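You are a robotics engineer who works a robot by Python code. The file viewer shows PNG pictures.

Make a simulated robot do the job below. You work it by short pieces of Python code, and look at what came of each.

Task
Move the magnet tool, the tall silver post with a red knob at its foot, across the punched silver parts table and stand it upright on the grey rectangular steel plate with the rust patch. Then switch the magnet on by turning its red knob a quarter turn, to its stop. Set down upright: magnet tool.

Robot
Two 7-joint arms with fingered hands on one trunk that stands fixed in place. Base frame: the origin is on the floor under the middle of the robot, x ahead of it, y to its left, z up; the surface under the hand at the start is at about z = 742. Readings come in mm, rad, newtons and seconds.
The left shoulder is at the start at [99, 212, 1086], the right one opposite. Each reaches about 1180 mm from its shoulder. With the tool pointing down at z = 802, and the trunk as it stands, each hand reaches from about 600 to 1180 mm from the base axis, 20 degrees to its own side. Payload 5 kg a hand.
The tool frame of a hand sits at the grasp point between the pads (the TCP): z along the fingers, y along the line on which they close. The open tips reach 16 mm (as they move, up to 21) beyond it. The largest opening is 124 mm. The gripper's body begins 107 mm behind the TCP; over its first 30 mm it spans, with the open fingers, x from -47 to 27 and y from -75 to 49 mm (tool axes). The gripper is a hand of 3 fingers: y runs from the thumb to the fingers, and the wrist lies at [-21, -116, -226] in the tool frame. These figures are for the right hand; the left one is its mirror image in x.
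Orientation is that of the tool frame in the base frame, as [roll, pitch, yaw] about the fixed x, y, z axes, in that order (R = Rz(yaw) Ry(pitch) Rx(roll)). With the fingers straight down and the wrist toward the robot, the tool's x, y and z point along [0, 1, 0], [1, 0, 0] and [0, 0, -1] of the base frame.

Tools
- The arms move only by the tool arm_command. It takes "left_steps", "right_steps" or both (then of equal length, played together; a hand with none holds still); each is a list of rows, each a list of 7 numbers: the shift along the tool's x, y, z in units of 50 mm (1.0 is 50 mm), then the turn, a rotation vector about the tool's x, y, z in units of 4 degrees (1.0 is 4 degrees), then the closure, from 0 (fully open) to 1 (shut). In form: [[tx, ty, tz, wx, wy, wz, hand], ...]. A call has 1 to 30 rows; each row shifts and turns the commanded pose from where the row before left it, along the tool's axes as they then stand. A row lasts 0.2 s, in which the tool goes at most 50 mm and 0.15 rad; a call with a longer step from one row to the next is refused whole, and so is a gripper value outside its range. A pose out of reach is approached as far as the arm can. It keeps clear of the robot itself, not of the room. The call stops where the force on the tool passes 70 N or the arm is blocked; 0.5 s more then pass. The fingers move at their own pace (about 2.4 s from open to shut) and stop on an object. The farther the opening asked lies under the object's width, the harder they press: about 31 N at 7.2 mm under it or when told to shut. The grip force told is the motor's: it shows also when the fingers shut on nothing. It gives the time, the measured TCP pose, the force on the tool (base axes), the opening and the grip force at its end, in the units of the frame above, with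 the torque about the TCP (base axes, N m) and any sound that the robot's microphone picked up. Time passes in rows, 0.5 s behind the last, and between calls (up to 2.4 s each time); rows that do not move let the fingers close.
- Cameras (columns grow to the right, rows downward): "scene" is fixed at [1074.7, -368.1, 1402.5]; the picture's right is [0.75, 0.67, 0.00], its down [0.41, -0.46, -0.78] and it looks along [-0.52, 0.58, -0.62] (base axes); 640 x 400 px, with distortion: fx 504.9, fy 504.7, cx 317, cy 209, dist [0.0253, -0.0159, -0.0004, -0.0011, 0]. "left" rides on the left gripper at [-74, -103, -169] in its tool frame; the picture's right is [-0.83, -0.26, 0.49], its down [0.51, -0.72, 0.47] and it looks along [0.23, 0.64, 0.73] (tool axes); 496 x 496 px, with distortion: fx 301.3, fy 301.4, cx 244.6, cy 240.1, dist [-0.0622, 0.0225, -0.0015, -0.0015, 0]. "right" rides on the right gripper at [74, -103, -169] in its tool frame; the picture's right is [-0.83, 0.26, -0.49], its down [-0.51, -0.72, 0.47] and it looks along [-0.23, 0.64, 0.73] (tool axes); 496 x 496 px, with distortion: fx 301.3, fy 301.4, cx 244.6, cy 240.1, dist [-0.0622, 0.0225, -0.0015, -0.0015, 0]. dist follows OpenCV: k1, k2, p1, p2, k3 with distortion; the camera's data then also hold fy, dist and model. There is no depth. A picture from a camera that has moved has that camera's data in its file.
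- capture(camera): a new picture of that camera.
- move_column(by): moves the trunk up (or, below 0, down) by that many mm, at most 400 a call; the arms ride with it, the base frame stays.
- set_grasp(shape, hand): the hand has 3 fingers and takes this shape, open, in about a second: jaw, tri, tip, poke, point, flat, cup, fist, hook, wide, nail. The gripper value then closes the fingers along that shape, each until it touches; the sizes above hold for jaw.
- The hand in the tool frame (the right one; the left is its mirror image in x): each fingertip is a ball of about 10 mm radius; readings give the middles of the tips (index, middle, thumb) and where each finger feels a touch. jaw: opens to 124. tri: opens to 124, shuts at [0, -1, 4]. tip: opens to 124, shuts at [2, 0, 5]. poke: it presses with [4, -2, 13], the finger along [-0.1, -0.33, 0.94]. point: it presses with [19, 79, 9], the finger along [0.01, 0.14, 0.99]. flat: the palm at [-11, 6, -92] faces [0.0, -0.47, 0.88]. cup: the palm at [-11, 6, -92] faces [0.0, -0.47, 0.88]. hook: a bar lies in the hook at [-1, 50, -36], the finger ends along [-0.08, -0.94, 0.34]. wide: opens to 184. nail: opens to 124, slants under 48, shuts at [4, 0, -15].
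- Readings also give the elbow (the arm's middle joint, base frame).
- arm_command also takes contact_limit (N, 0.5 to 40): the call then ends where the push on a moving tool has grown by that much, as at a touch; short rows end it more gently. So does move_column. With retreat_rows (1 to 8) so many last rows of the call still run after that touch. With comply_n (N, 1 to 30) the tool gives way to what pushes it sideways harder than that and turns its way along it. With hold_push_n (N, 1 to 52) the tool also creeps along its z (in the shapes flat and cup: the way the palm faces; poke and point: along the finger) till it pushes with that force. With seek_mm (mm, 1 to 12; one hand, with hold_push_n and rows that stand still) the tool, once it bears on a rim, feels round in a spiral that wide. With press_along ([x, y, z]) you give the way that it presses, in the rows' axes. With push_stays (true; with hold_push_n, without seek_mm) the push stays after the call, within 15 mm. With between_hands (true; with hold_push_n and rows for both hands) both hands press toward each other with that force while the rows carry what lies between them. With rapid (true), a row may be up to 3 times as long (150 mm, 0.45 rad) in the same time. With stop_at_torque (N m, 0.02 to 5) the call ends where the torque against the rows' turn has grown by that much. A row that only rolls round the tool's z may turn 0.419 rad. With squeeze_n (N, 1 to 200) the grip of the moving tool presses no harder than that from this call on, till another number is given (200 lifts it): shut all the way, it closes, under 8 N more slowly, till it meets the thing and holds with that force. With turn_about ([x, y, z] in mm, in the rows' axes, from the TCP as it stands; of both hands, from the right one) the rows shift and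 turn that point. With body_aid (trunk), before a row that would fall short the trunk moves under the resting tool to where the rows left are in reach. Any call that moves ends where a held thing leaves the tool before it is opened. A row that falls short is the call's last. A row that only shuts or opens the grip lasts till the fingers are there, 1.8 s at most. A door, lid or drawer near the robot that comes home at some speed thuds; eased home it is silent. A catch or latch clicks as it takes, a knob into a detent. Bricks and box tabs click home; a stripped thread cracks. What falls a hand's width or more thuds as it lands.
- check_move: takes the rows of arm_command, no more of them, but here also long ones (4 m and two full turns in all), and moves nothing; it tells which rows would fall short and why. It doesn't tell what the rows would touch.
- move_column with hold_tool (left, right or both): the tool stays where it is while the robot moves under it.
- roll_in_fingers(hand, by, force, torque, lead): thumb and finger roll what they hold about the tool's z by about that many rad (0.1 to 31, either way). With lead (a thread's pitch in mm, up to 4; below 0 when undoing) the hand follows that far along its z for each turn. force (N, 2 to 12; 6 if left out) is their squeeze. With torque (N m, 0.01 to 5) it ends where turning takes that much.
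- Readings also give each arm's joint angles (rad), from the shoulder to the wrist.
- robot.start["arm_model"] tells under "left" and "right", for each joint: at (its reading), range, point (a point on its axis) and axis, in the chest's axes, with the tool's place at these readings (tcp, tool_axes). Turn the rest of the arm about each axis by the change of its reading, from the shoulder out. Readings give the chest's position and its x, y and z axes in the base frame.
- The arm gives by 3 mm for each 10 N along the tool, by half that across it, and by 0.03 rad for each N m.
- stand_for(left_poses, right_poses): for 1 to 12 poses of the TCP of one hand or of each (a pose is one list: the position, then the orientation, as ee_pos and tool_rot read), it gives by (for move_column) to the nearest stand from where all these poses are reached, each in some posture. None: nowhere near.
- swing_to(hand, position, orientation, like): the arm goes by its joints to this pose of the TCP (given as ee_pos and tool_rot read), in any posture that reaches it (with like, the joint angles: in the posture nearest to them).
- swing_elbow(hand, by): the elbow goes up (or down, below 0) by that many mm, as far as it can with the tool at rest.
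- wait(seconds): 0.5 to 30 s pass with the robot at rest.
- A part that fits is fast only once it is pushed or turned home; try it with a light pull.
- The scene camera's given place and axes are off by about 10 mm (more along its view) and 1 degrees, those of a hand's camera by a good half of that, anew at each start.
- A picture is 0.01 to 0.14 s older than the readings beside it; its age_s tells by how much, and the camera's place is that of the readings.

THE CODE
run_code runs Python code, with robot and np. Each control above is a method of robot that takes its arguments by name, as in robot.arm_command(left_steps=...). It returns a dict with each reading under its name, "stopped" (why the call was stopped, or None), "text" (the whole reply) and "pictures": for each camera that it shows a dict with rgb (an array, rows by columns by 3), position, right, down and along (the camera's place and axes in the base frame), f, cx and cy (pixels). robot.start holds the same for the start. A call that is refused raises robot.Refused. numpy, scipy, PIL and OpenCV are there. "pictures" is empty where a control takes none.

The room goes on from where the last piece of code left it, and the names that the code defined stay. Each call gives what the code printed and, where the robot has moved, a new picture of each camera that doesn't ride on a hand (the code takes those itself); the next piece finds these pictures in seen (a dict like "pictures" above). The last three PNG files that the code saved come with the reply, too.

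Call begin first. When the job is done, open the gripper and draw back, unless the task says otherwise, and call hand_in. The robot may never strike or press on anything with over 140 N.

Request:
begin()

```text
The code runs in /workdir/runs/start0.
t: 0.0
left_ee_pos: [611.3, 582.0, 995.3]
left_tool_rot: [-3.141, -0.001, 1.571]
left_force: [-0.1, -0.5, -0.1]
left_torque: [0.04, 0.0, 0.01]
left_opening: 123.8
left_grasp_force: 0.1
left_shape: jaw
left_fingertips: [[-9.2, 71.1, 4.1], [16.0, 71.2, 4.8], [-0.4, -70.7, 1.7]]
left_joint angles: [0.731, 1.262, 0.471, 1.958, 1.292, -1.585, 0.234]
left_elbow: [146.0, 671.1, 959.6]
right_ee_pos: [733.6, 38.6, 985.8]
right_tool_rot: [3.141, 0.001, 1.57]
right_force: [-0.1, -0.3, 0.3]
right_torque: [0.0, -0.01, -0.06]
right_opening: 123.7
right_grasp_force: 0.1
right_shape: jaw
right_fingertips: [[8.9, 71.4, 4.0], [-16.7, 71.8, 4.7], [-0.8, -72.4, 2.3]]
right_joint angles: [1.855, 0.316, -0.88, 1.939, 0.705, -2.011, 1.073]
right_elbow: [543.1, -335.9, 951.2]
trunk travel left (down, up): [-275.0, 288.0]
chest position: [83.4, -0.0, 1098.5]
chest axes: [[0.8074, -0.0002, -0.59], [0.0002, 1.0, 0.0], [0.59, -0.0001, 0.8074]]
at 0 s; pictures: scene
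```

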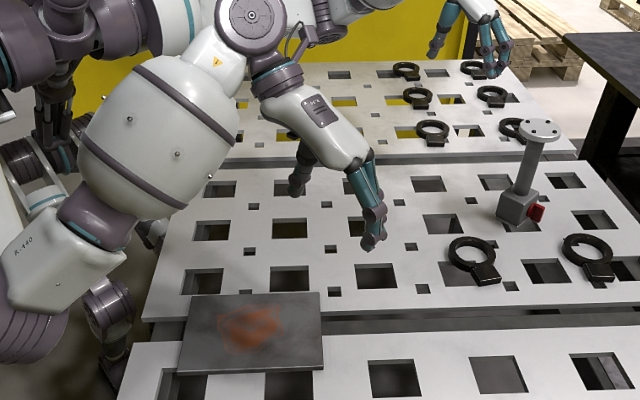

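```python
import numpy as np, cv2
from PIL import Image
print(robot.start.keys())
print(robot.start['text'])
print(robot.start['arm_model'])
P={}
for c in ['scene','left','right']:
    r=robot.capture(camera=c)
    p=r['pictures'][c]
    P[c]=p
    print(c,{k:v for k,v in p.items() if k!='rgb'})
    im=Image.fromarray(p['rgb']); im=im.resize((im.width*2,im.height*2),Image.LANCZOS); im.save(f'{c}0.png')
```

```text
dict_keys(['stopped', 'text', 't', 'left_ee_pos', 'left_tool_rot', 'left_force', 'left_torque', 'left_opening', 'left_grasp_force', 'left_shape', 'left_fingertips', 'left_joint angles', 'left_elbow', 'right_ee_pos', 'right_tool_rot', 'right_force', 'right_torque', 'right_opening', 'right_grasp_force', 'right_shape', 'right_fingertips', 'right_joint angles', 'right_elbow', 'trunk travel left (down, up)', 'chest position', 'chest axes', 'pictures', 'arm_model'])
t: 0.0
left_ee_pos: [611.3, 582.0, 995.3]
left_tool_rot: [-3.141, -0.001, 1.571]
left_force: [-0.1, -0.5, -0.1]
left_torque: [0.04, 0.0, 0.01]
left_opening: 123.8
left_grasp_force: 0.1
left_shape: jaw
left_fingertips: [[-9.2, 71.1, 4.1], [16.0, 71.2, 4.8], [-0.4, -70.7, 1.7]]
left_joint angles: [0.731, 1.262, 0.471, 1.958, 1.292, -1.585, 0.234]
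left_elbow: [146.0, 671.1, 959.6]
right_ee_pos: [733.6, 38.6, 985.8]
right_tool_rot: [3.141, 0.001, 1.57]
right_force: [-0.1, -0.3, 0.3]
right_torque: [0.0, -0.01, -0.06]
right_opening: 123.7
right_grasp_force: 0.1
right_shape: jaw
right_fingertips: [[8.9, 71.4, 4.0], [-16.7, 71.8, 4.7], [-0.8, -72.4, 2.3]]
right_joint angles: [1.855, 0.316, -0.88, 1.939, 0.705, -2.011, 1.073]
right_elbow: [543.1, -335.9, 951.2]
trunk travel left (down, up): [-275.0, 288.0]
chest position: [83.4, -0.0, 1098.5]
chest axes: [[0.8074, -0.0002, -0.59], [0.0002, 1.0, 0.0], [0.59, -0.0001, 0.8074]]
{'left': {'at': [0.73199, 1.26205, 0.47176, 1.95756, 1.29207, -1.58406, 0.23353], 'range': [[-1.15192, 2.96706], [-0.40143, 2.56563], [-2.56563, 2.56563], [0.03491, 2.51327], [-2.86234, 2.86234], [-2.00713, 2.00713], [-3.00197, 3.00197]], 'point': [[20.0, 127.9, 0.0], [20.0, 211.7, 0.0], [49.2, 348.5, -32.4], [130.6, 672.5, -75.2], [180.4, 673.3, 61.8], [261.2, 603.8, 342.5], [313.9, 603.8, 326.6]], 'axis': [[0.0, -1.0, 0.0], [0.7439, 0.0, 0.6683], [-0.2031, -0.9527, 0.2261], [0.9052, -0.2707, -0.3275], [-0.2691, 0.2314, -0.9349], [-0.0672, -0.9729, -0.2214], [-0.9571, 0.0002, 0.2897]], 'slides': [False, False, False, False, False, False, False], 'tcp': [487.8, 582.4, 228.8], 'tool_axes': [[0.0002, 1.0, -0.0001], [0.8074, -0.0001, 0.59], [0.59, -0.0002, -0.8074]]}, 'right': {'at': [1.85598, 0.31556, -0.88, 1.93924, 0.70599, -2.0101, 1.0732], 'range': [[-1.15192, 2.96706], [-0.40143, 2.56563], [-2.56563, 2.56563], [0.03491, 2.51327], [-2.86234, 2.86234], [-2.00713, 2.00713], [-3.00197, 3.00197]], 'point': [[20.0, -128.0, 0.0], [20.0, -211.7, 0.0], [150.9, -256.3, 38.4], [458.2, -333.9, 152.3], [449.6, -222.4, 245.9], [365.0, 16.4, 407.1], [417.7, 16.4, 391.2]], 'axis': [[0.0, -1.0, 0.0], [0.2813, 0.0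, -0.9596], [0.9122, -0.3103, 0.2674], [-0.4066, -0.6057, 0.6839], [-0.2817, 0.7953, 0.5368], [0.2544, -0.4775, 0.841], [0.9571, -0.0001, -0.2897]], 'slides': [False, False, False, False, False, False, False], 'tcp': [591.6, 37.7, 293.4], 'tool_axes': [[0.0002, 1.0, 0.0002], [0.8073, -0.0003, 0.5901], [0.5901, 0.0001, -0.8073]]}}
scene {'position': array([1074.7, -368.1, 1402.5]), 'right': array([0.7453, 0.6667, 0.    ]), 'down': array([ 0.4134, -0.4622, -0.7845]), 'along': array([-0.523 ,  0.5847, -0.6201]), 'f': 504.9, 'cx': 317.0, 'cy': 209.0, 'fy': 504.7, 'dist': array([ 0.0253, -0.0159, -0.0004, -0.0011,  0.    ]), 'model': 'radial', 'age_s': 0.13}
left {'position': array([ 509.9,  508.7, 1162.3]), 'right': array([-0.2618, -0.8304, -0.4917]), 'down': array([-0.7217,  0.5067, -0.4715]), 'along': array([ 0.6407,  0.2314, -0.7321]), 'f': 301.3, 'cx': 244.6, 'cy': 240.1, 'fy': 301.4, 'dist': array([-0.0622,  0.0225, -0.0015, -0.0015,  0.    ]), 'model': 'radial', 'age_s': 0.113}
right {'position': array([ 630.1,  111. , 1154.4]), 'right': array([ 0.2614, -0.8307,  0.4916]), 'down': array([-0.7232, -0.5058, -0.4702]), 'along': array([ 0.6393, -0.2326, -0.733 ]), 'f': 301.3, 'cx': 244.6, 'cy': 240.1, 'fy': 301.4, 'dist': array([-0.0622,  0.0225, -0.0015, -0.0015,  0.    ]), 'model': 'radial', 'age_s': 0.108}
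at 0 s; pictures: scene0.png, left0.png, right0.png
```

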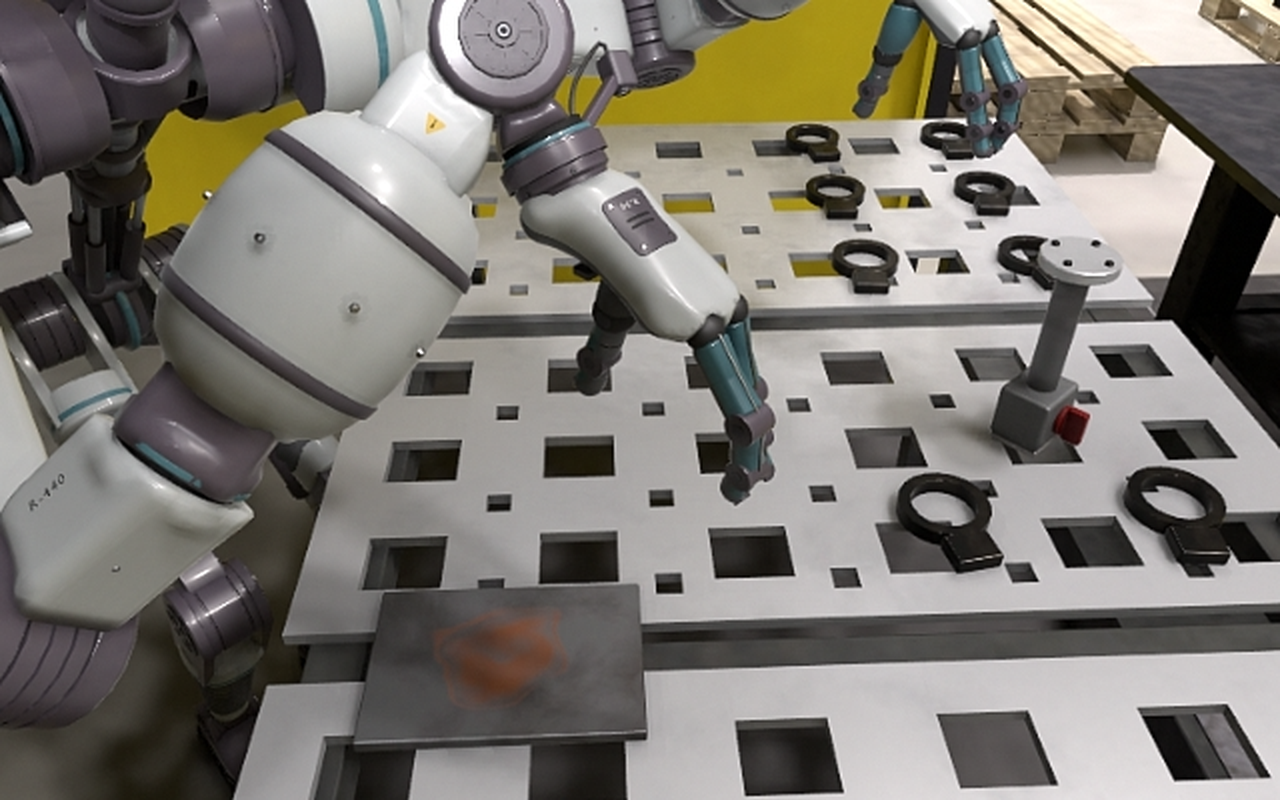

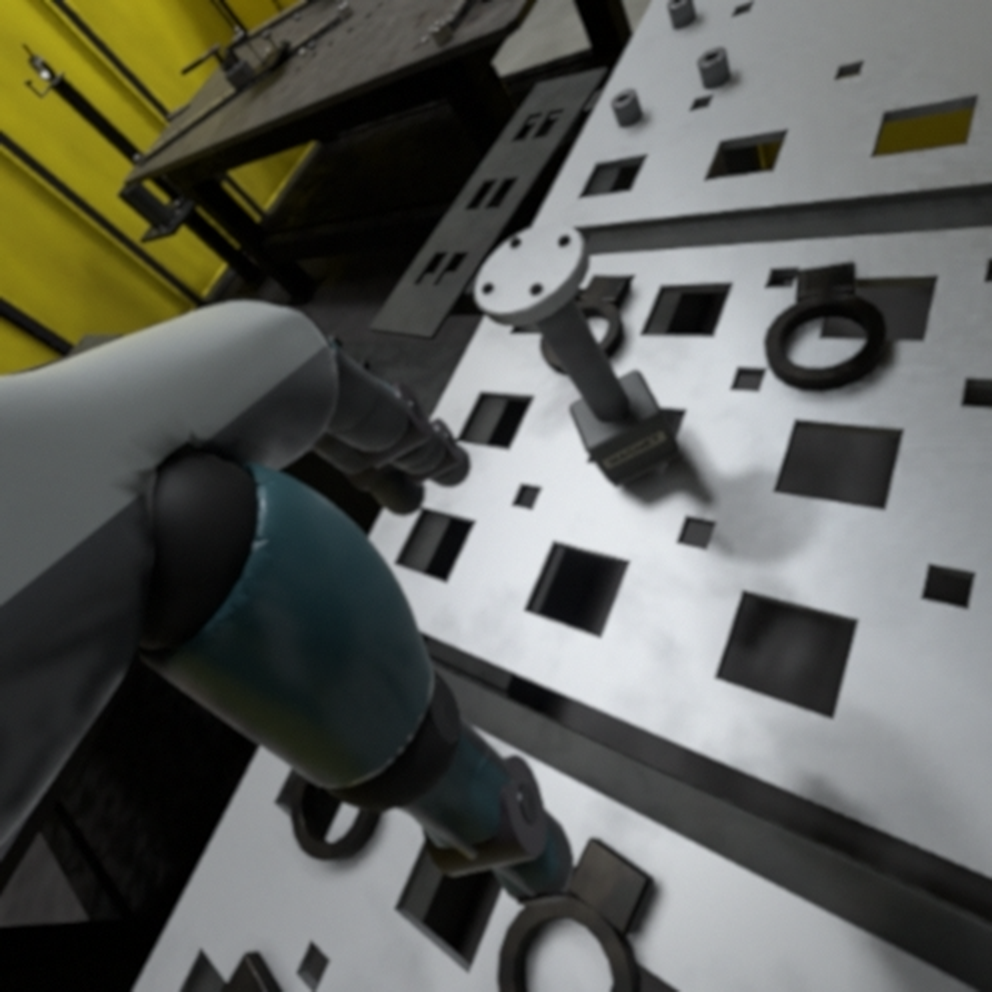

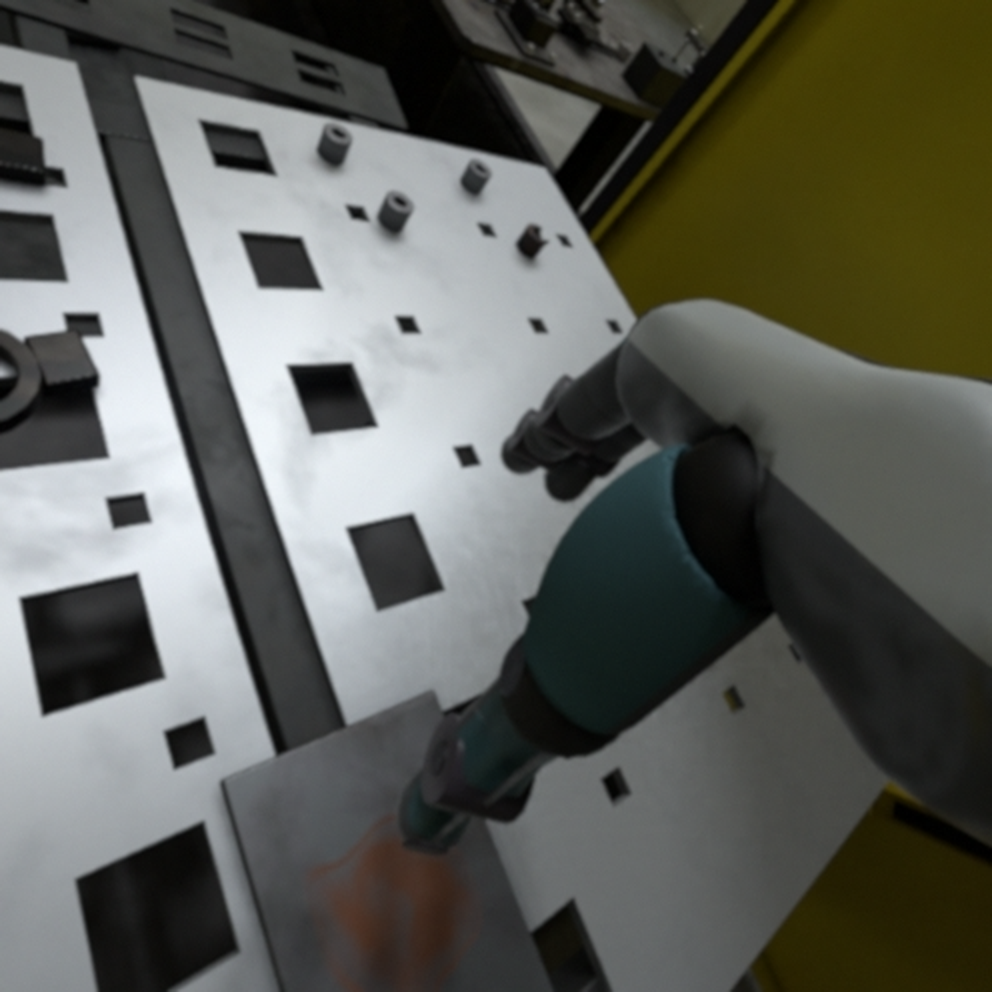

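```python
from scipy.spatial.transform import Rotation as Rot
np.set_printoptions(precision=3,suppress=True)
def Kof(p): return np.array([[p['f'],0,p['cx']],[0,p['fy'],p['cy']],[0,0,1.]])
def Rof(p): return np.array([p['right'],p['down'],p['along']]).T
def ray(p,u,v):
    x=cv2.undistortPoints(np.array([[[u,v]]],float),Kof(p),np.array(p['dist'],float))[0,0]
    d=Rof(p)@np.array([x[0],x[1],1.]); return np.array(p['position'],float),d/np.linalg.norm(d)
def onz(p,u,v,z):
    o,d=ray(p,u,v); return o+d*(z-o[2])/d[2]
def proj(p,X):
    X=np.atleast_2d(np.array(X,float)); Xc=(X-p['position'])@Rof(p)
    return cv2.projectPoints(Xc,np.zeros(3),np.zeros(3),Kof(p),np.array(p['dist'],float))[0][:,0]
def tri(obs):
    A=np.zeros((3,3));b=np.zeros(3)
    rs=[ray(*o) for o in obs]
    for o,d in rs:
        M=np.eye(3)-np.outer(d,d);A+=M;b+=M@o
    X=np.linalg.solve(A,b)
    return X,[float(np.linalg.norm(np.cross(X-o,d))) for o,d in rs]
def crop(p,box,s,name,gamma=1.0):
    a=p['rgb']
    if gamma!=1: a=(255*(a/255.)**gamma).astype(np.uint8)
    im=Image.fromarray(a).crop(box); im=im.resize((im.width*s,im.height*s),Image.BICUBIC); im.save(name)
S,L,Rr=P['scene'],P['left'],P['right']
print('flange',tri([(S,540,129),(L,265,136)]))
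for uv in [(384,591),(640,585),(646,737),(355,742)]:
    print('plate',onz(S,uv[0]/2,uv[1]/2,750))
print('plate R',onz(Rr,111,390,750),onz(Rr,216,345,750))
print(tri([(S,320,292.5),(Rr,111,390)]),tri([(S,323,368),(Rr,216,345)]))
for uv in [(993,432),(1036,452),(1062,430)]:
    print('base',onz(S,uv[0]/2,uv[1]/2,742))
crop(S,(470,100,590,240),8,'a.png')
crop(L,(220,100,370,260),7,'b.png',0.6)
```

```text
flange (array([833.116, 509.415, 942.201]), [2.460852319762673, 2.4608523197626484])
plate [524.243 -73.012 750.   ]
plate [682.947  77.655 750.   ]
plate [786.118 -31.978 750.   ]
plate [ 628.349 -178.037  750.   ]
plate R [681.338  72.501 750.   ] [784.258 -30.584 750.   ]
(array([682.749,  74.33 , 752.459]), [2.3464972869243823, 2.3464972869244076]) (array([784.872, -30.863, 748.797]), [0.20995536572909196, 0.20995536572904128])
base [810.126 484.888 742.   ]
base [857.029 483.909 742.   ]
base [861.686 535.4   742.   ]
at 0 s; pictures: a.png, b.png
```

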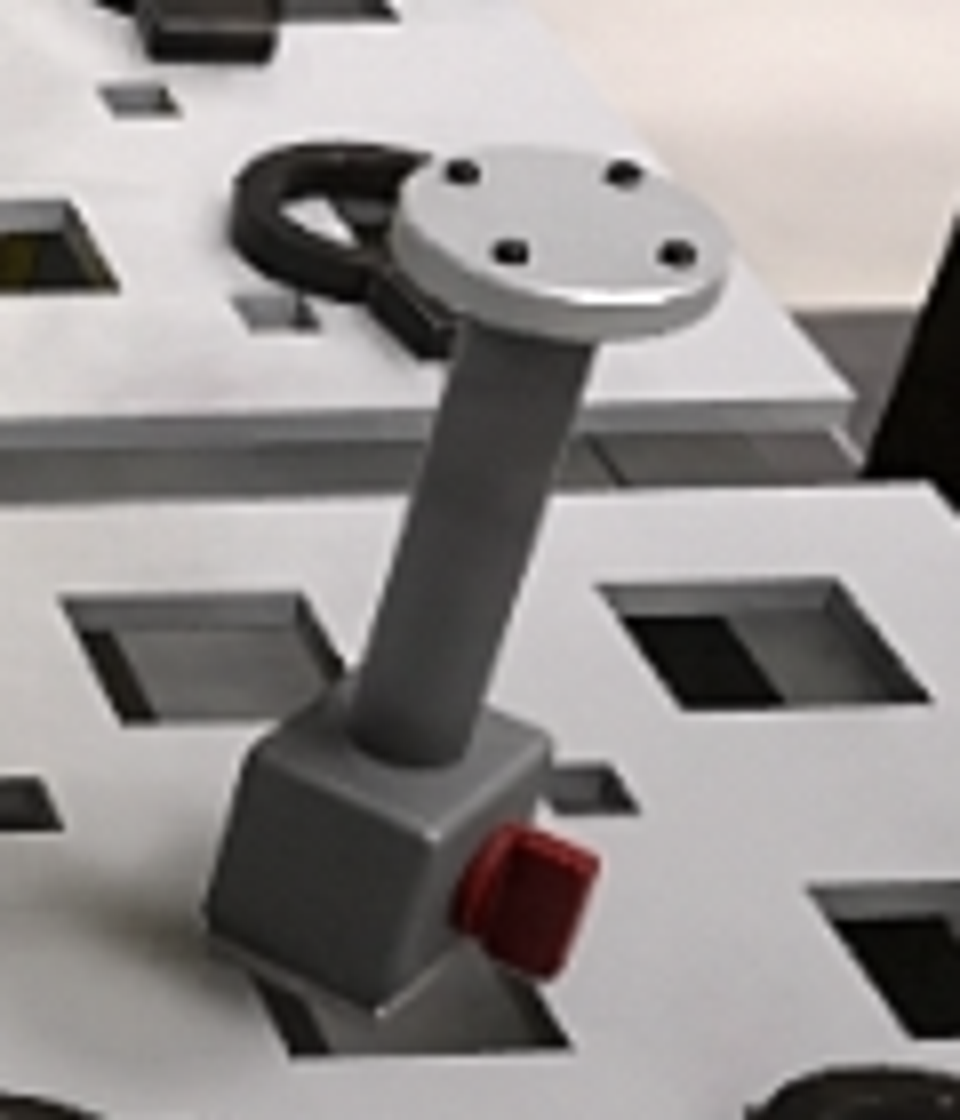

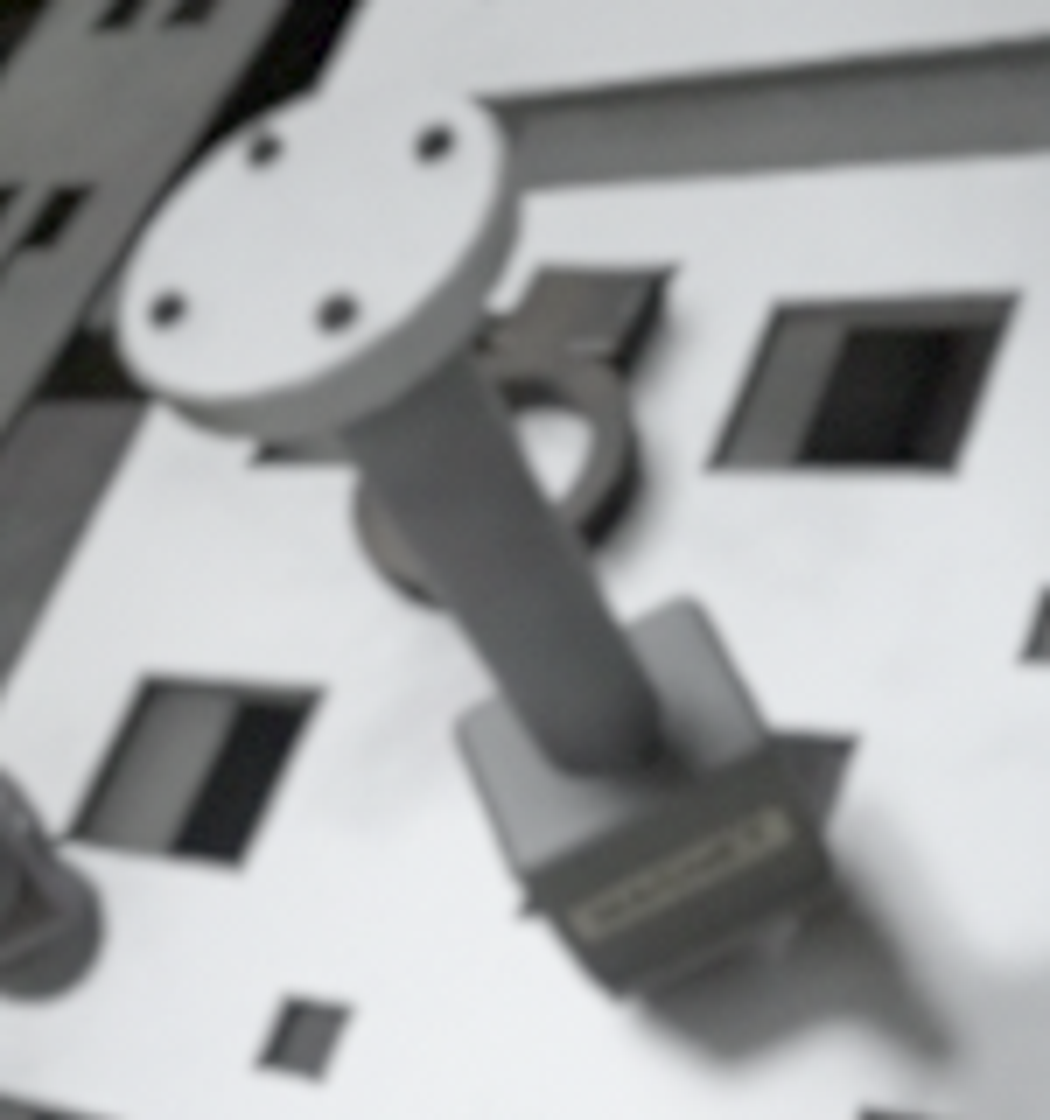

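```python
ST=dict(robot.start)
def upd(r):
    global ST
    for k,v in r.items():
        if k not in('pictures',): ST[k]=v
    return r
def pose(h): return np.array(ST[h+'_ee_pos'],float),Rot.from_euler('xyz',ST[h+'_tool_rot']).as_matrix()
def eul(R): return Rot.from_matrix(R).as_euler('xyz').tolist()
def rows_path(p0,R0,wps,g):
    rows=[];p=p0;R=R0
    for i,(p1,R1) in enumerate(wps):
        t=R.T@(p1-p)/50; w=Rot.from_matrix(R.T@R1).as_rotvec()/np.radians(4)
        rows.append([*map(float,t),*map(float,w),float(g)]);p=p1;R=R1
    return rows
def interp(p0,R0,p1,R1,step=30,astep=0.1,n=None):
    rv=Rot.from_matrix(R0.T@R1).as_rotvec()
    if n is None: n=int(max(1,np.ceil(np.linalg.norm(p1-p0)/step),np.ceil(np.linalg.norm(rv)/astep)))
    return [(p0+(p1-p0)*s,R0@Rot.from_rotvec(rv*s).as_matrix()) for s in np.arange(1,n+1)/n]
G={'left':0.,'right':0.}
def brief(r,h):
    print('stopped:',r['stopped'],'| t',r.get('t'),'pos',r[h+'_ee_pos'],'rot',r[h+'_tool_rot'],'F',r[h+'_force'],'T',r[h+'_torque'],'open',r[h+'_opening'],'gf',r[h+'_grasp_force'],'q',r[h+'_joint angles'],'elbow',r[h+'_elbow'])
    for l in r['text'].split('\n'):
        if not l.startswith(('left_','right_','t:','chest','trunk travel')) or 'touch' in l: print('   >',l)
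def move(h,p1,R1=None,step=30,astep=0.1,g=None,**kw):
    p0,R0=pose(h)
    if R1 is None: R1=R0
    if g is not None: G[h]=g
    rows=rows_path(p0,R0,interp(p0,R0,np.array(p1,float),R1,step,astep),G[h])
    for i in range(0,len(rows),30):
        r=upd(robot.arm_command(**{h+'_steps':rows[i:i+30]},**kw))
        if r['stopped']: break
    brief(r,h); return r
def check(h,wps):
    p0,R0=pose(h)
    r=robot.check_move(**{h+'_steps':rows_path(p0,R0,[(np.array(a,float),b) for a,b in wps],G[h])})
    print(r['text']); return r
def side(h,yaw,tilt,roll=0):
    # tool z along yaw, tilted down by tilt; camera up
    y,t=np.radians([yaw,tilt]); z=np.array([np.cos(y)*np.cos(t),np.sin(y)*np.cos(t),-np.sin(t)])
    up=np.array([np.cos(y)*np.sin(t),np.sin(y)*np.sin(t),np.cos(t)])
    x=up if h=='right' else -up
    return np.array([x,np.cross(z,x),z]).T@Rot.from_euler('z',roll,degrees=True).as_matrix()
def down(yaw):
    y=np.radians(yaw); Y=np.array([np.cos(y),np.sin(y),0]);Z=np.array([0,0,-1.]); return np.array([np.cross(Y,Z),Y,Z]).T
AM=robot.start['arm_model']
def fk(h,q,st=None):
    st=st or ST
    m=AM[h];R=np.eye(3);t=np.zeros(3);pts=[]
    for i in range(7):
        a=np.array(m['axis'][i]);a=a/np.linalg.norm(a);pt=np.array(m['point'][i])
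        pts.append(R@pt+t)
        Ri=Rot.from_rotvec(a*(q[i]-m['at'][i])).as_matrix()
        t=t+R@(pt-Ri@pt);R=R@Ri
    C=np.array(st['chest axes']).T;c=np.array(st['chest position'])
    return c+C@(R@np.array(m['tcp'])+t),C@R@np.array(m['tool_axes']).T,[c+C@x for x in pts]
for h in ['left','right']:
    a=fk(h,ST[h+'_joint angles']);print(a[0],a[1],np.array(a[2]))
print('table edge',[onz(S,u/2,v/2,742) for u,v in [(283,636),(267,686),(233,798),(345,425)]])
for yaw in [20,45,70]:
    print(yaw,robot.stand_for(left_poses=[[833,510,875,*eul(side('left',yaw,15))],[620,-90,885,*eul(side('left',yaw-136,15))]])['text'])
print(robot.stand_for(right_poses=[[590,-120,778,*eul(side('right',44,20))],[590,-120,778,*eul(side('right',44,15,90))]])['text'])
```

```text
[612.061 582.035 994.475] [[ 0.     1.    -0.002]
 [ 1.    -0.    -0.   ]
 [-0.    -0.002 -1.   ]] [[  99.574  127.896 1086.7  ]
 [  99.59   211.696 1086.7  ]
 [ 104.036  348.491 1043.301]
 [ 144.505  672.468  960.64 ]
 [ 265.674  673.156 1041.679]
 [ 496.755  603.439 1220.261]
 [ 529.814  603.435 1176.248]]
[734.351  36.944 985.677] [[ 0.002  1.    -0.001]
 [ 1.    -0.002 -0.001]
 [-0.001 -0.001 -1.   ]] [[  99.522 -128.004 1086.7  ]
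 [  99.506 -211.704 1086.7  ]
 [ 227.778 -256.394 1040.354]
 [ 542.957 -334.211  950.713]
 [ 591.418 -222.734 1031.286]
 [ 618.614   16.08  1211.283]
 [ 651.75    15.977 1167.327]]
table edge [array([ 495.389, -154.87 ,  742.   ]), array([ 529.391, -191.194,  742.   ]), array([ 595.998, -260.37 ,  742.   ]), array([300.946,  44.989, 742.   ])]
20 by: 0.0
45 by: 0.0
70 by: 0.0
by: 0.0
at 0 s; pictures: scene
```

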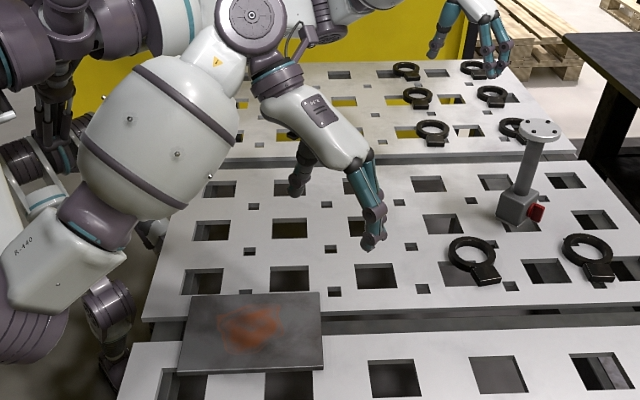

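```python
from scipy.optimize import least_squares
def ik(h,p,R,q0,st=None):
    rg=np.array(AM[h]['range']);q0=np.clip(np.array(q0,float),rg[:,0]+1e-3,rg[:,1]-1e-3)
    def f(q):
        a,b,_=fk(h,q,st)
        return np.r_[(a-p),200*Rot.from_matrix(b@R.T).as_rotvec(),0.5*(q-q0)]
    s=least_squares(f,q0,bounds=(rg[:,0],rg[:,1]));return s.x,np.linalg.norm(s.fun[:6])
def sim(h,wps,q=None):
    q=np.array(q if q is not None else ST[h+'_joint angles']);p,R,_=fk(h,q)
    for p1,R1 in wps:
        p1=np.array(p1,float)
        for a,b in interp(p,R,p1,R1,60,0.25): q,e=ik(h,a,b,q)
        p,R=p1,R1;pts=fk(h,q)[2]
        print(p1,'err %.1f'%e,'q',q,'elbow',pts[3].round(),'wrist',pts[5].round())
    return q
for yaw in [20,45]:
    Rg=side('left',yaw,15);Rd=side('left',yaw-136,15);pg=np.array([833,510,875.])
    w=[(pg-150*Rg[:,2]+[0,0,60],Rg),(pg,Rg),(pg+[0,0,80],Rg),([760,200,955],side('left',yaw-68,15)),([620,-90,955],Rd),([620,-90,885],Rd)]
    print('yaw',yaw);sim('left',w);check('left',w)
w=[([680,-150,980],side('right',44,25)),([620,-90,950],side('right',49,0,47)),([540,-170,860],side('right',44,25)),([590,-120,778],side('right',44,20)),([590,-120,778],side('right',44,15,90))]
sim('right',w);check('right',w)
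```

```text
yaw 20
[696.849 460.445 973.823] err 0.0 q [ 0.931  0.214  0.052  2.311 -0.793 -1.572  1.918] elbow [272. 315. 651.] wrist [ 527.  275. 1012.]
[833. 510. 875.] err 0.0 q [ 0.989  0.232  0.058  1.883 -0.805 -1.306  2.178] elbow [296. 324. 664.] wrist [663. 325. 913.]
[833. 510. 955.] err 0.0 q [ 1.098  0.247  0.059  1.935 -0.76  -1.402  2.048] elbow [340. 330. 689.] wrist [663. 325. 993.]
[760. 200. 955.] err 0.0 q [ 0.884  0.481 -0.059  2.302  0.347 -1.09   1.688] elbow [241. 431. 684.] wrist [524. 288. 993.]
[620. -90. 955.] err 0.0 q [ 1.175  0.448 -0.463  2.089  1.444 -1.032  0.936] elbow [354. 404. 728.] wrist [614. 162. 993.]
[620. -90. 885.] err 0.0 q [ 1.071  0.45  -0.478  2.044  1.458 -0.983  0.789] elbow [315. 405. 704.] wrist [614. 162. 923.]
every row is in reach
left fingertips at the last pose, as now bent (base frame): [[681.0, -126.0, 893.0], [684.0, -121.0, 869.0], [555.0, -60.0, 885.0]]
yaw 45
[730.548 407.548 973.823] err 0.0 q [ 1.177  0.245 -0.286  1.991 -1.207 -2.007  2.155] elbow [371. 318. 706.] wrist [ 654.  168. 1012.]
[833. 510. 875.] err 0.0 q [ 1.176  0.286 -0.173  1.634 -1.046 -1.757  2.456] elbow [369. 341. 711.] wrist [757. 270. 913.]
[833. 510. 955.] err 0.0 q [ 1.27   0.299 -0.172  1.685 -1.043 -1.803  2.322] elbow [402. 347. 739.] wrist [757. 270. 993.]
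[760. 200. 955.] err 0.0 q [ 0.962  0.397 -0.311  2.352 -0.297 -1.416  2.031] elbow [277. 387. 677.] wrist [509. 181. 993.]
[620. -90. 955.] err 0.0 q [ 1.138  0.562 -0.602  2.341  0.726 -0.889  1.62 ] elbow [327. 449. 738.] wrist [508. 135. 993.]
[620. -90. 885.] err 0.0 q [ 1.025  0.585 -0.639  2.29   0.684 -0.75   1.544] elbow [284. 458. 719.] wrist [508. 135. 923.]
every row is in reach
left fingertips at the last pose, as now bent (base frame): [[691.0, -97.0, 893.0], [691.0, -92.0, 869.0], [548.0, -90.0, 885.0]]
[ 680. -150.  980.] err 5.8 q [ 1.455  1.056 -0.834  2.513  0.292 -1.364  2.45 ] elbow [ 306. -615.  929.] wrist [ 452. -217. 1057.]
[620. -90. 950.] err 39.0 q [ 1.118  0.941 -0.567  2.513  0.557 -1.125  3.002] elbow [ 265. -587.  838.] wrist [ 446. -224. 1016.]
[ 540. -170.  860.] err 75.9 q [ 0.64   1.299 -0.7    2.513 -0.651 -0.822  3.002] elbow [ 128. -666.  936.] wrist [ 350. -293.  849.]
[ 590. -120.  778.] err 0.0 q [ 1.26   1.085 -1.399  2.507 -0.519 -1.308  2.908] elbow [ 254. -618.  885.] wrist [ 352. -189.  835.]
[ 590. -120.  778.] err 0.0 q [ 0.679  0.392 -0.112  2.48   0.726 -1.737  3.002] elbow [ 157. -391.  645.] wrist [ 440. -235.  948.]
right hand would fall short: row 1, 2, 3, 4, 5 (row 1: joint 4 at its end (1 is at the shoulder); short by 9.0 mm and 0.052 rad; another posture of the arm reaches the last pose; with body_aid the robot looks for a place from which the rows are in reach)
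right fingertips at the last pose, as now bent (base frame): [[586.0, -137.0, 708.0], [569.0, -119.0, 707.0], [605.0, -107.0, 847.0]]
at 0 s; pictures: scene
```

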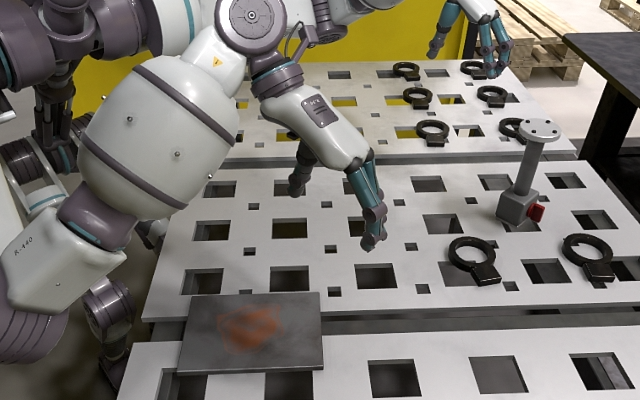

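```python
r=upd(robot.move_column(by=200));print(r['text'])
```

```text
t: 3.1
left_ee_pos: [612.3, 583.6, 1193.3]
left_tool_rot: [-3.139, -0.001, 1.569]
left_force: [-0.3, -0.2, -0.6]
left_torque: [0.02, 0.0, -0.03]
left_opening: 123.8
left_grasp_force: 0.1
left_shape: jaw
left_fingertips: [[-9.2, 71.1, 4.1], [16.0, 71.2, 4.8], [-0.4, -70.7, 1.7]]
left_joint angles: [0.672, 1.346, 0.22, 1.876, 1.321, -1.48, 0.25]
left_elbow: [120.7, 678.5, 1195.9]
right_ee_pos: [734.0, 37.9, 1183.3]
right_tool_rot: [3.14, 0.002, 1.572]
right_force: [-0.4, -0.4, -0.7]
right_torque: [0.0, -0.01, -0.03]
right_opening: 123.8
right_grasp_force: 0.1
right_shape: jaw
right_fingertips: [[8.9, 71.4, 4.0], [-16.7, 71.8, 4.7], [-0.8, -72.4, 2.3]]
right_joint angles: [1.571, 0.241, -0.785, 1.84, 0.581, -2.007, 0.925]
right_elbow: [503.0, -300.6, 1124.2]
trunk travel left (down, up): [-475.0, 88.0]
chest position: [42.8, 0.6, 1291.0]
chest axes: [[0.9202, -0.0001, -0.3915], [0.0, 1.0, -0.0001], [0.3915, 0.0001, 0.9202]]
at 3 s; pictures: scene
```

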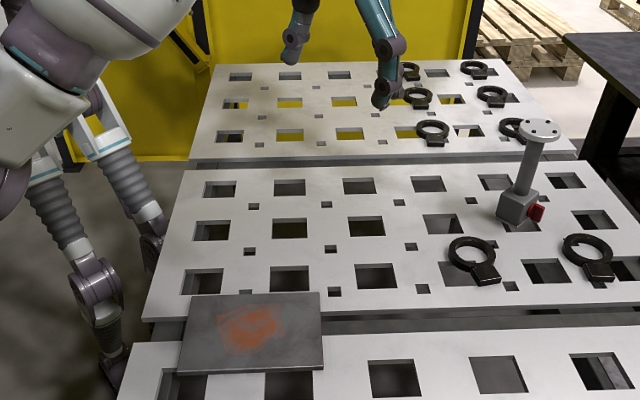

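```python
for yaw in [20,45]:
    Rg=side('left',yaw,15);Rd=side('left',yaw-136,15);pg=np.array([833,510,875.])
    w=[(pg-150*Rg[:,2]+[0,0,60],Rg),(pg,Rg),(pg+[0,0,80],Rg),([760,200,955],side('left',yaw-68,15)),([620,-90,955],Rd),([620,-90,885],Rd)]
    print('yaw',yaw);sim('left',w);check('left',w)
w=[([680,-200,1000],side('right',44,35)),([540,-170,860],side('right',44,25)),([590,-120,778],side('right',44,20)),([590,-120,778],side('right',44,15,90))]
sim('right',w);check('right',w)
for c in ['scene','left','right']:
    p=robot.capture(camera=c)['pictures'][c];P[c+'1']=p
    im=Image.fromarray(p['rgb']); im=im.resize((im.width*2,im.height*2),Image.LANCZOS); im.save(f'{c}1.png')
```

```text
yaw 20
[696.849 460.445 973.823] err 0.0 q [ 0.531 -0.205  0.293  2.043 -1.031 -0.934  2.068] elbow [156. 125. 821.] wrist [ 527.  275. 1012.]
[833. 510. 875.] err 0.0 q [ 0.733 -0.084  0.338  1.525 -1.197 -0.8    2.408] elbow [249. 184. 842.] wrist [663. 325. 913.]
[833. 510. 955.] err 0.0 q [ 0.778 -0.089  0.331  1.651 -1.085 -0.879  2.211] elbow [268. 181. 851.] wrist [663. 325. 993.]
[760. 200. 955.] err 0.0 q [ 0.475  0.501 -0.198  2.017  0.158 -0.614  1.779] elbow [127. 436. 864.] wrist [524. 288. 993.]
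[620. -90. 955.] err 0.0 q [ 1.803  0.727 -1.989  1.807  0.682  0.322  1.961] elbow [ 432.  506. 1204.] wrist [614. 162. 993.]
[620. -90. 885.] err 0.0 q [ 1.688  0.685 -1.981  1.7    0.666  0.381  1.9  ] elbow [ 433.  489. 1160.] wrist [614. 162. 923.]
every row is in reach
left fingertips at the last pose, as now bent (base frame): [[682.0, -128.0, 895.0], [685.0, -123.0, 871.0], [556.0, -62.0, 887.0]]
yaw 45
[730.548 407.548 973.823] err 0.0 q [ 0.728  0.015 -0.108  1.724 -1.33  -1.665  2.515] elbow [248. 216. 841.] wrist [ 654.  168. 1012.]
[833. 510. 875.] err 0.0 q [ 0.888  0.105 -0.025  1.242 -1.238 -1.474  2.8  ] elbow [315. 262. 879.] wrist [757. 270. 913.]
[833. 510. 955.] err 0.0 q [ 0.917  0.11  -0.017  1.378 -1.223 -1.518  2.64 ] elbow [327. 264. 887.] wrist [757. 270. 993.]
[760. 200. 955.] err 0.0 q [ 0.498  0.349 -0.33   2.064 -0.54  -0.981  2.255] elbow [138. 365. 835.] wrist [509. 181. 993.]
[620. -90. 955.] err 0.0 q [ 0.985  0.749 -1.07   2.054  0.336 -0.329  1.946] elbow [280. 515. 982.] wrist [508. 135. 993.]
[620. -90. 885.] err 0.0 q [ 0.903  0.712 -1.075  1.942  0.276 -0.219  1.915] elbow [260. 501. 955.] wrist [508. 135. 923.]
every row is in reach
left fingertips at the last pose, as now bent (base frame): [[692.0, -99.0, 895.0], [692.0, -93.0, 871.0], [549.0, -92.0, 887.0]]
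[ 680. -200. 1000.] err 0.0 q [ 0.501  0.51  -0.171  2.321  0.145 -1.241  1.638] elbow [ 138. -439.  868.] wrist [ 458. -254. 1112.]
[ 540. -170.  860.] err 0.0 q [-0.064  0.349 -0.123  2.342 -0.163 -0.64   1.733] elbow [-110. -371.  864.] wrist [ 306. -235.  936.]
[ 590. -120.  778.] err 0.0 q [ 0.025  0.176 -0.173  2.064 -0.271 -0.393  1.737] elbow [ -80. -289.  831.] wrist [ 352. -189.  835.]
[ 590. -120.  778.] err 0.0 q [ 0.25  -0.075  0.104  2.139  0.444 -1.535  2.333] elbow [  24. -179.  806.] wrist [ 440. -235.  948.]
every row is in reach
right fingertips at the last pose, as now bent (base frame): [[584.0, -136.0, 711.0], [568.0, -117.0, 710.0], [604.0, -105.0, 850.0]]
at 3 s; pictures: scene, scene1.png, left1.png, right1.png
```

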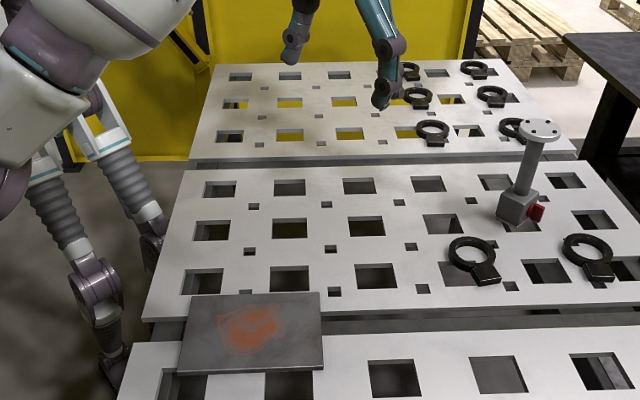

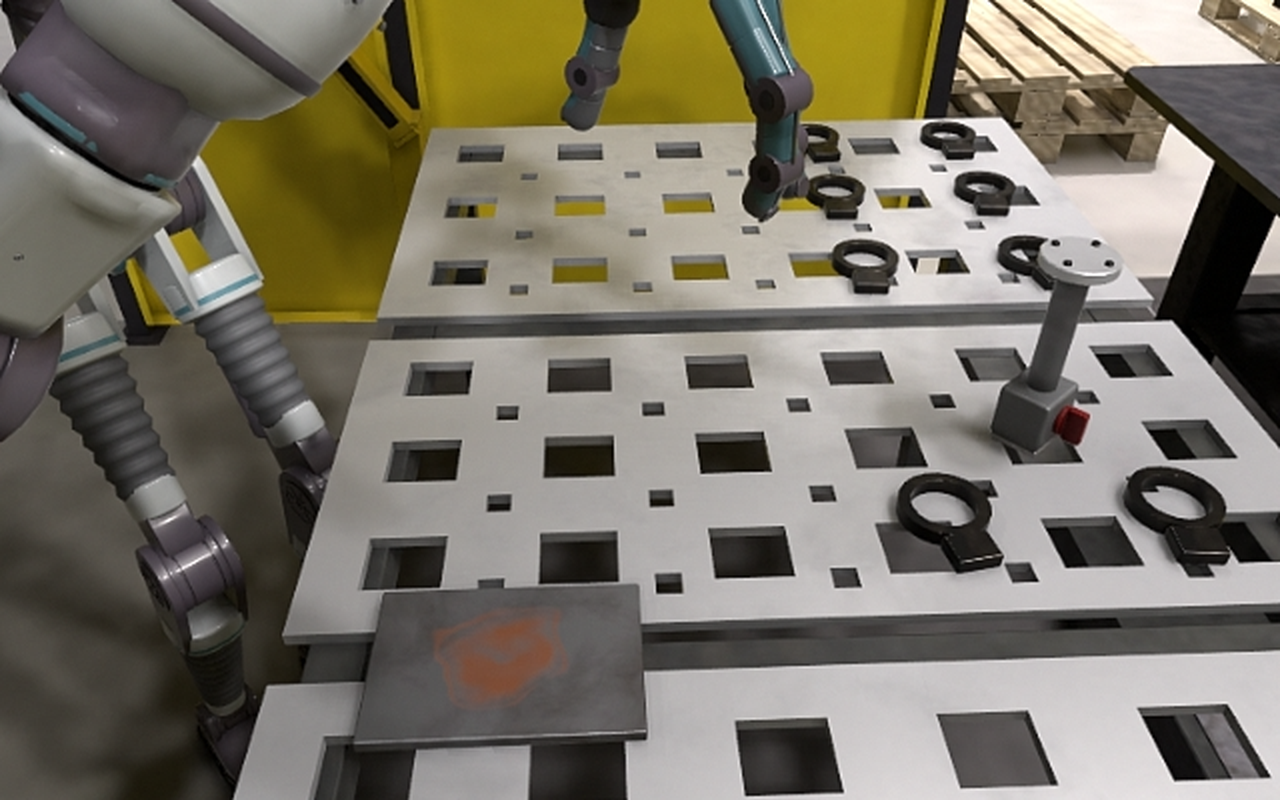

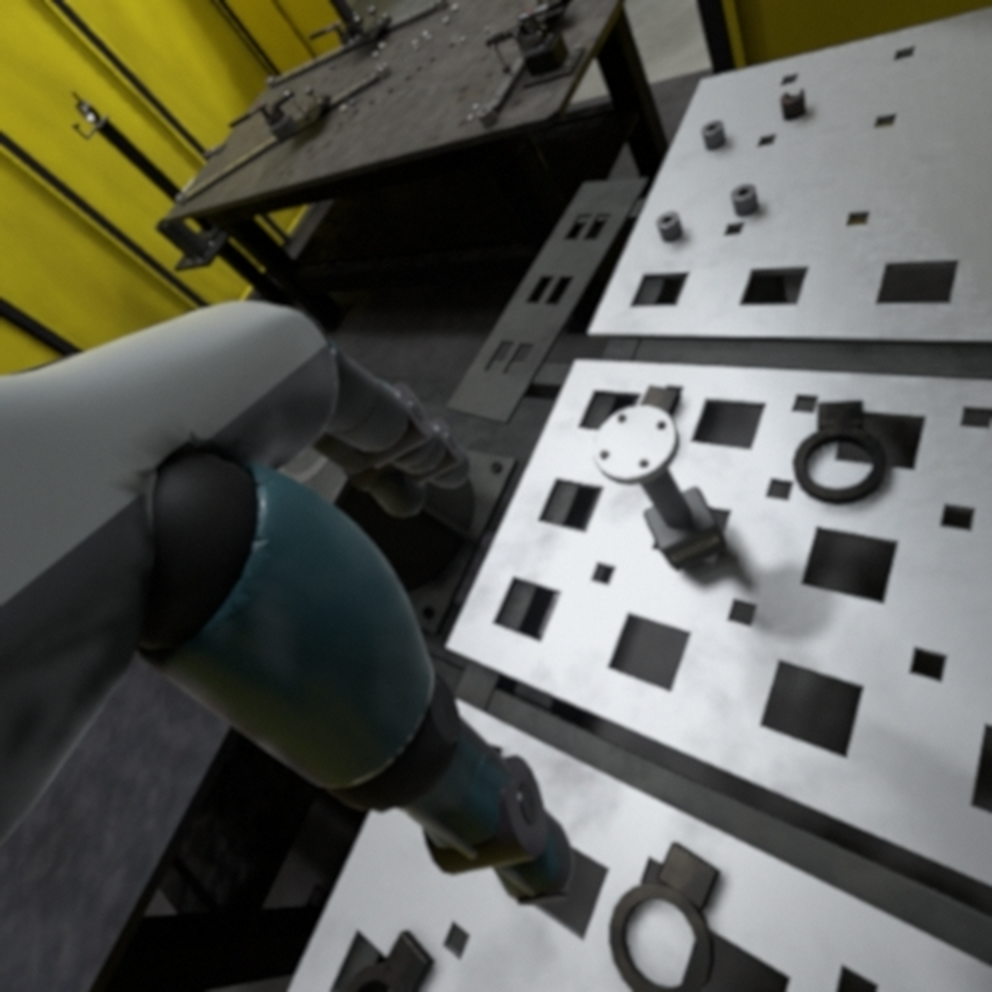

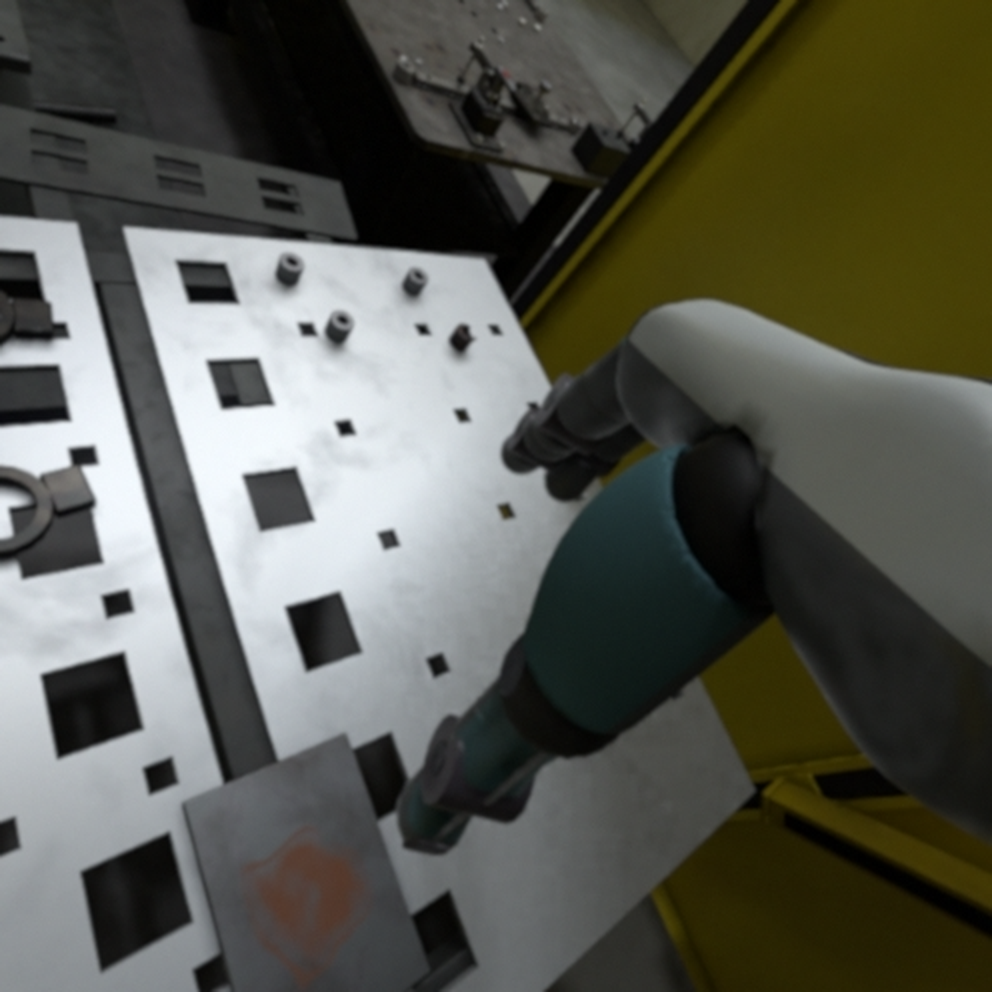

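```python
print(onz(P['right1'],377,395,742),onz(P['right1'],245,128,742))
r=move('right',[660,-170,1050],side('right',44,30))
r=move('right',[660,-110,1020],side('right',49,0,47))
r=upd(robot.set_grasp(shape='tip',hand='right'));print(r['right_fingertips'],r['right_opening'])
r=upd(robot.arm_command(right_steps=[[0,0,0,0,0,0,0.9]]*3));G['right']=0.9;brief(r,'right');print(r['right_fingertips'])
```

```text
[ 938.306 -595.756  742.   ] [1639.982   64.151  742.   ]
stopped: None | t 6.4 pos [659.3, -170.9, 1052.3] rot [-3.137, -1.048, 0.761] F [0.1, 0.2, -0.7] T [0.01, -0.01, 0.0] open 123.8 gf 0.2 q [0.621, 0.737, -0.379, 2.414, 0.108, -1.265, 1.998] elbow [172.5, -523.8, 935.0]
   > right joints allow a turn about the tool's z of: [1.396, -5.934]
stopped: None | t 8.8 pos [658.4, -108.9, 1019.6] rot [-1.569, -0.749, -0.712] F [-0.5, 0.8, -0.2] T [0.01, 0.02, -0.01] open 123.8 gf 0.0 q [0.447, 0.403, -0.206, 2.337, 0.367, -1.124, 2.417] elbow [114.5, -392.0, 842.7]
   > right joints allow a turn about the tool's z of: [1.396, -6.283]
[[0.6, 69.9, 3.3], [-12.5, -4.3, -55.6], [-0.8, -72.4, 2.3]] 116.0
stopped: None | t 12.8 pos [658.3, -108.9, 1019.5] rot [-1.57, -0.751, -0.711] F [0.9, -0.2, 0.1] T [0.0, 0.0, 0.02] open 12.8 gf 0.1 q [0.447, 0.403, -0.206, 2.339, 0.367, -1.126, 2.416] elbow [114.5, -392.0, 842.7]
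   > right joints allow a turn about the tool's z of: [1.396, -6.283]
[[2.6, 15.6, 5.5], [-13.4, -3.3, -57.0], [0.1, -15.9, 3.0]]
at 13 s; pictures: scene
```

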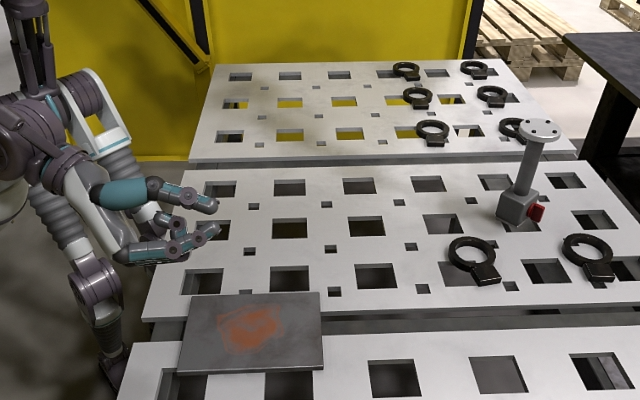

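```python
from PIL import ImageDraw
def overlay(p,box,s,name,lines=(),pts=(),gamma=1.0):
    a=p['rgb']
    if gamma!=1: a=(255*(a/255.)**gamma).astype(np.uint8)
    im=Image.fromarray(a).crop(box); im=im.resize((im.width*s,im.height*s),Image.BICUBIC);d=ImageDraw.Draw(im)
    def T(X): return [tuple(((u+0.5-np.array(box[:2]))*s).tolist()) for u in proj(p,X)]
    for l in lines: d.line(T(l),fill=(0,255,0),width=1)
    for x in pts:
        u=T([x])[0]; d.ellipse([u[0]-3,u[1]-3,u[0]+3,u[1]+3],outline=(255,0,255),width=2)
    im.save(name)
p,R=pose('right');s=seen['scene']
ln=[[p+R@[0,y,20],p+R@[0,y,-160]] for y in range(-60,81,20)]+[[p+R@[0,-60,z],p+R@[0,80,z]] for z in range(-160,21,20)]
overlay(s,(20,130,260,310),5,'a.png',ln,[p+R@np.array(t) for t in ST['right_fingertips']]+[p])
crop(s,(20,130,260,310),5,'b.png')
```

```text
at 13 s; pictures: a.png, b.png
```

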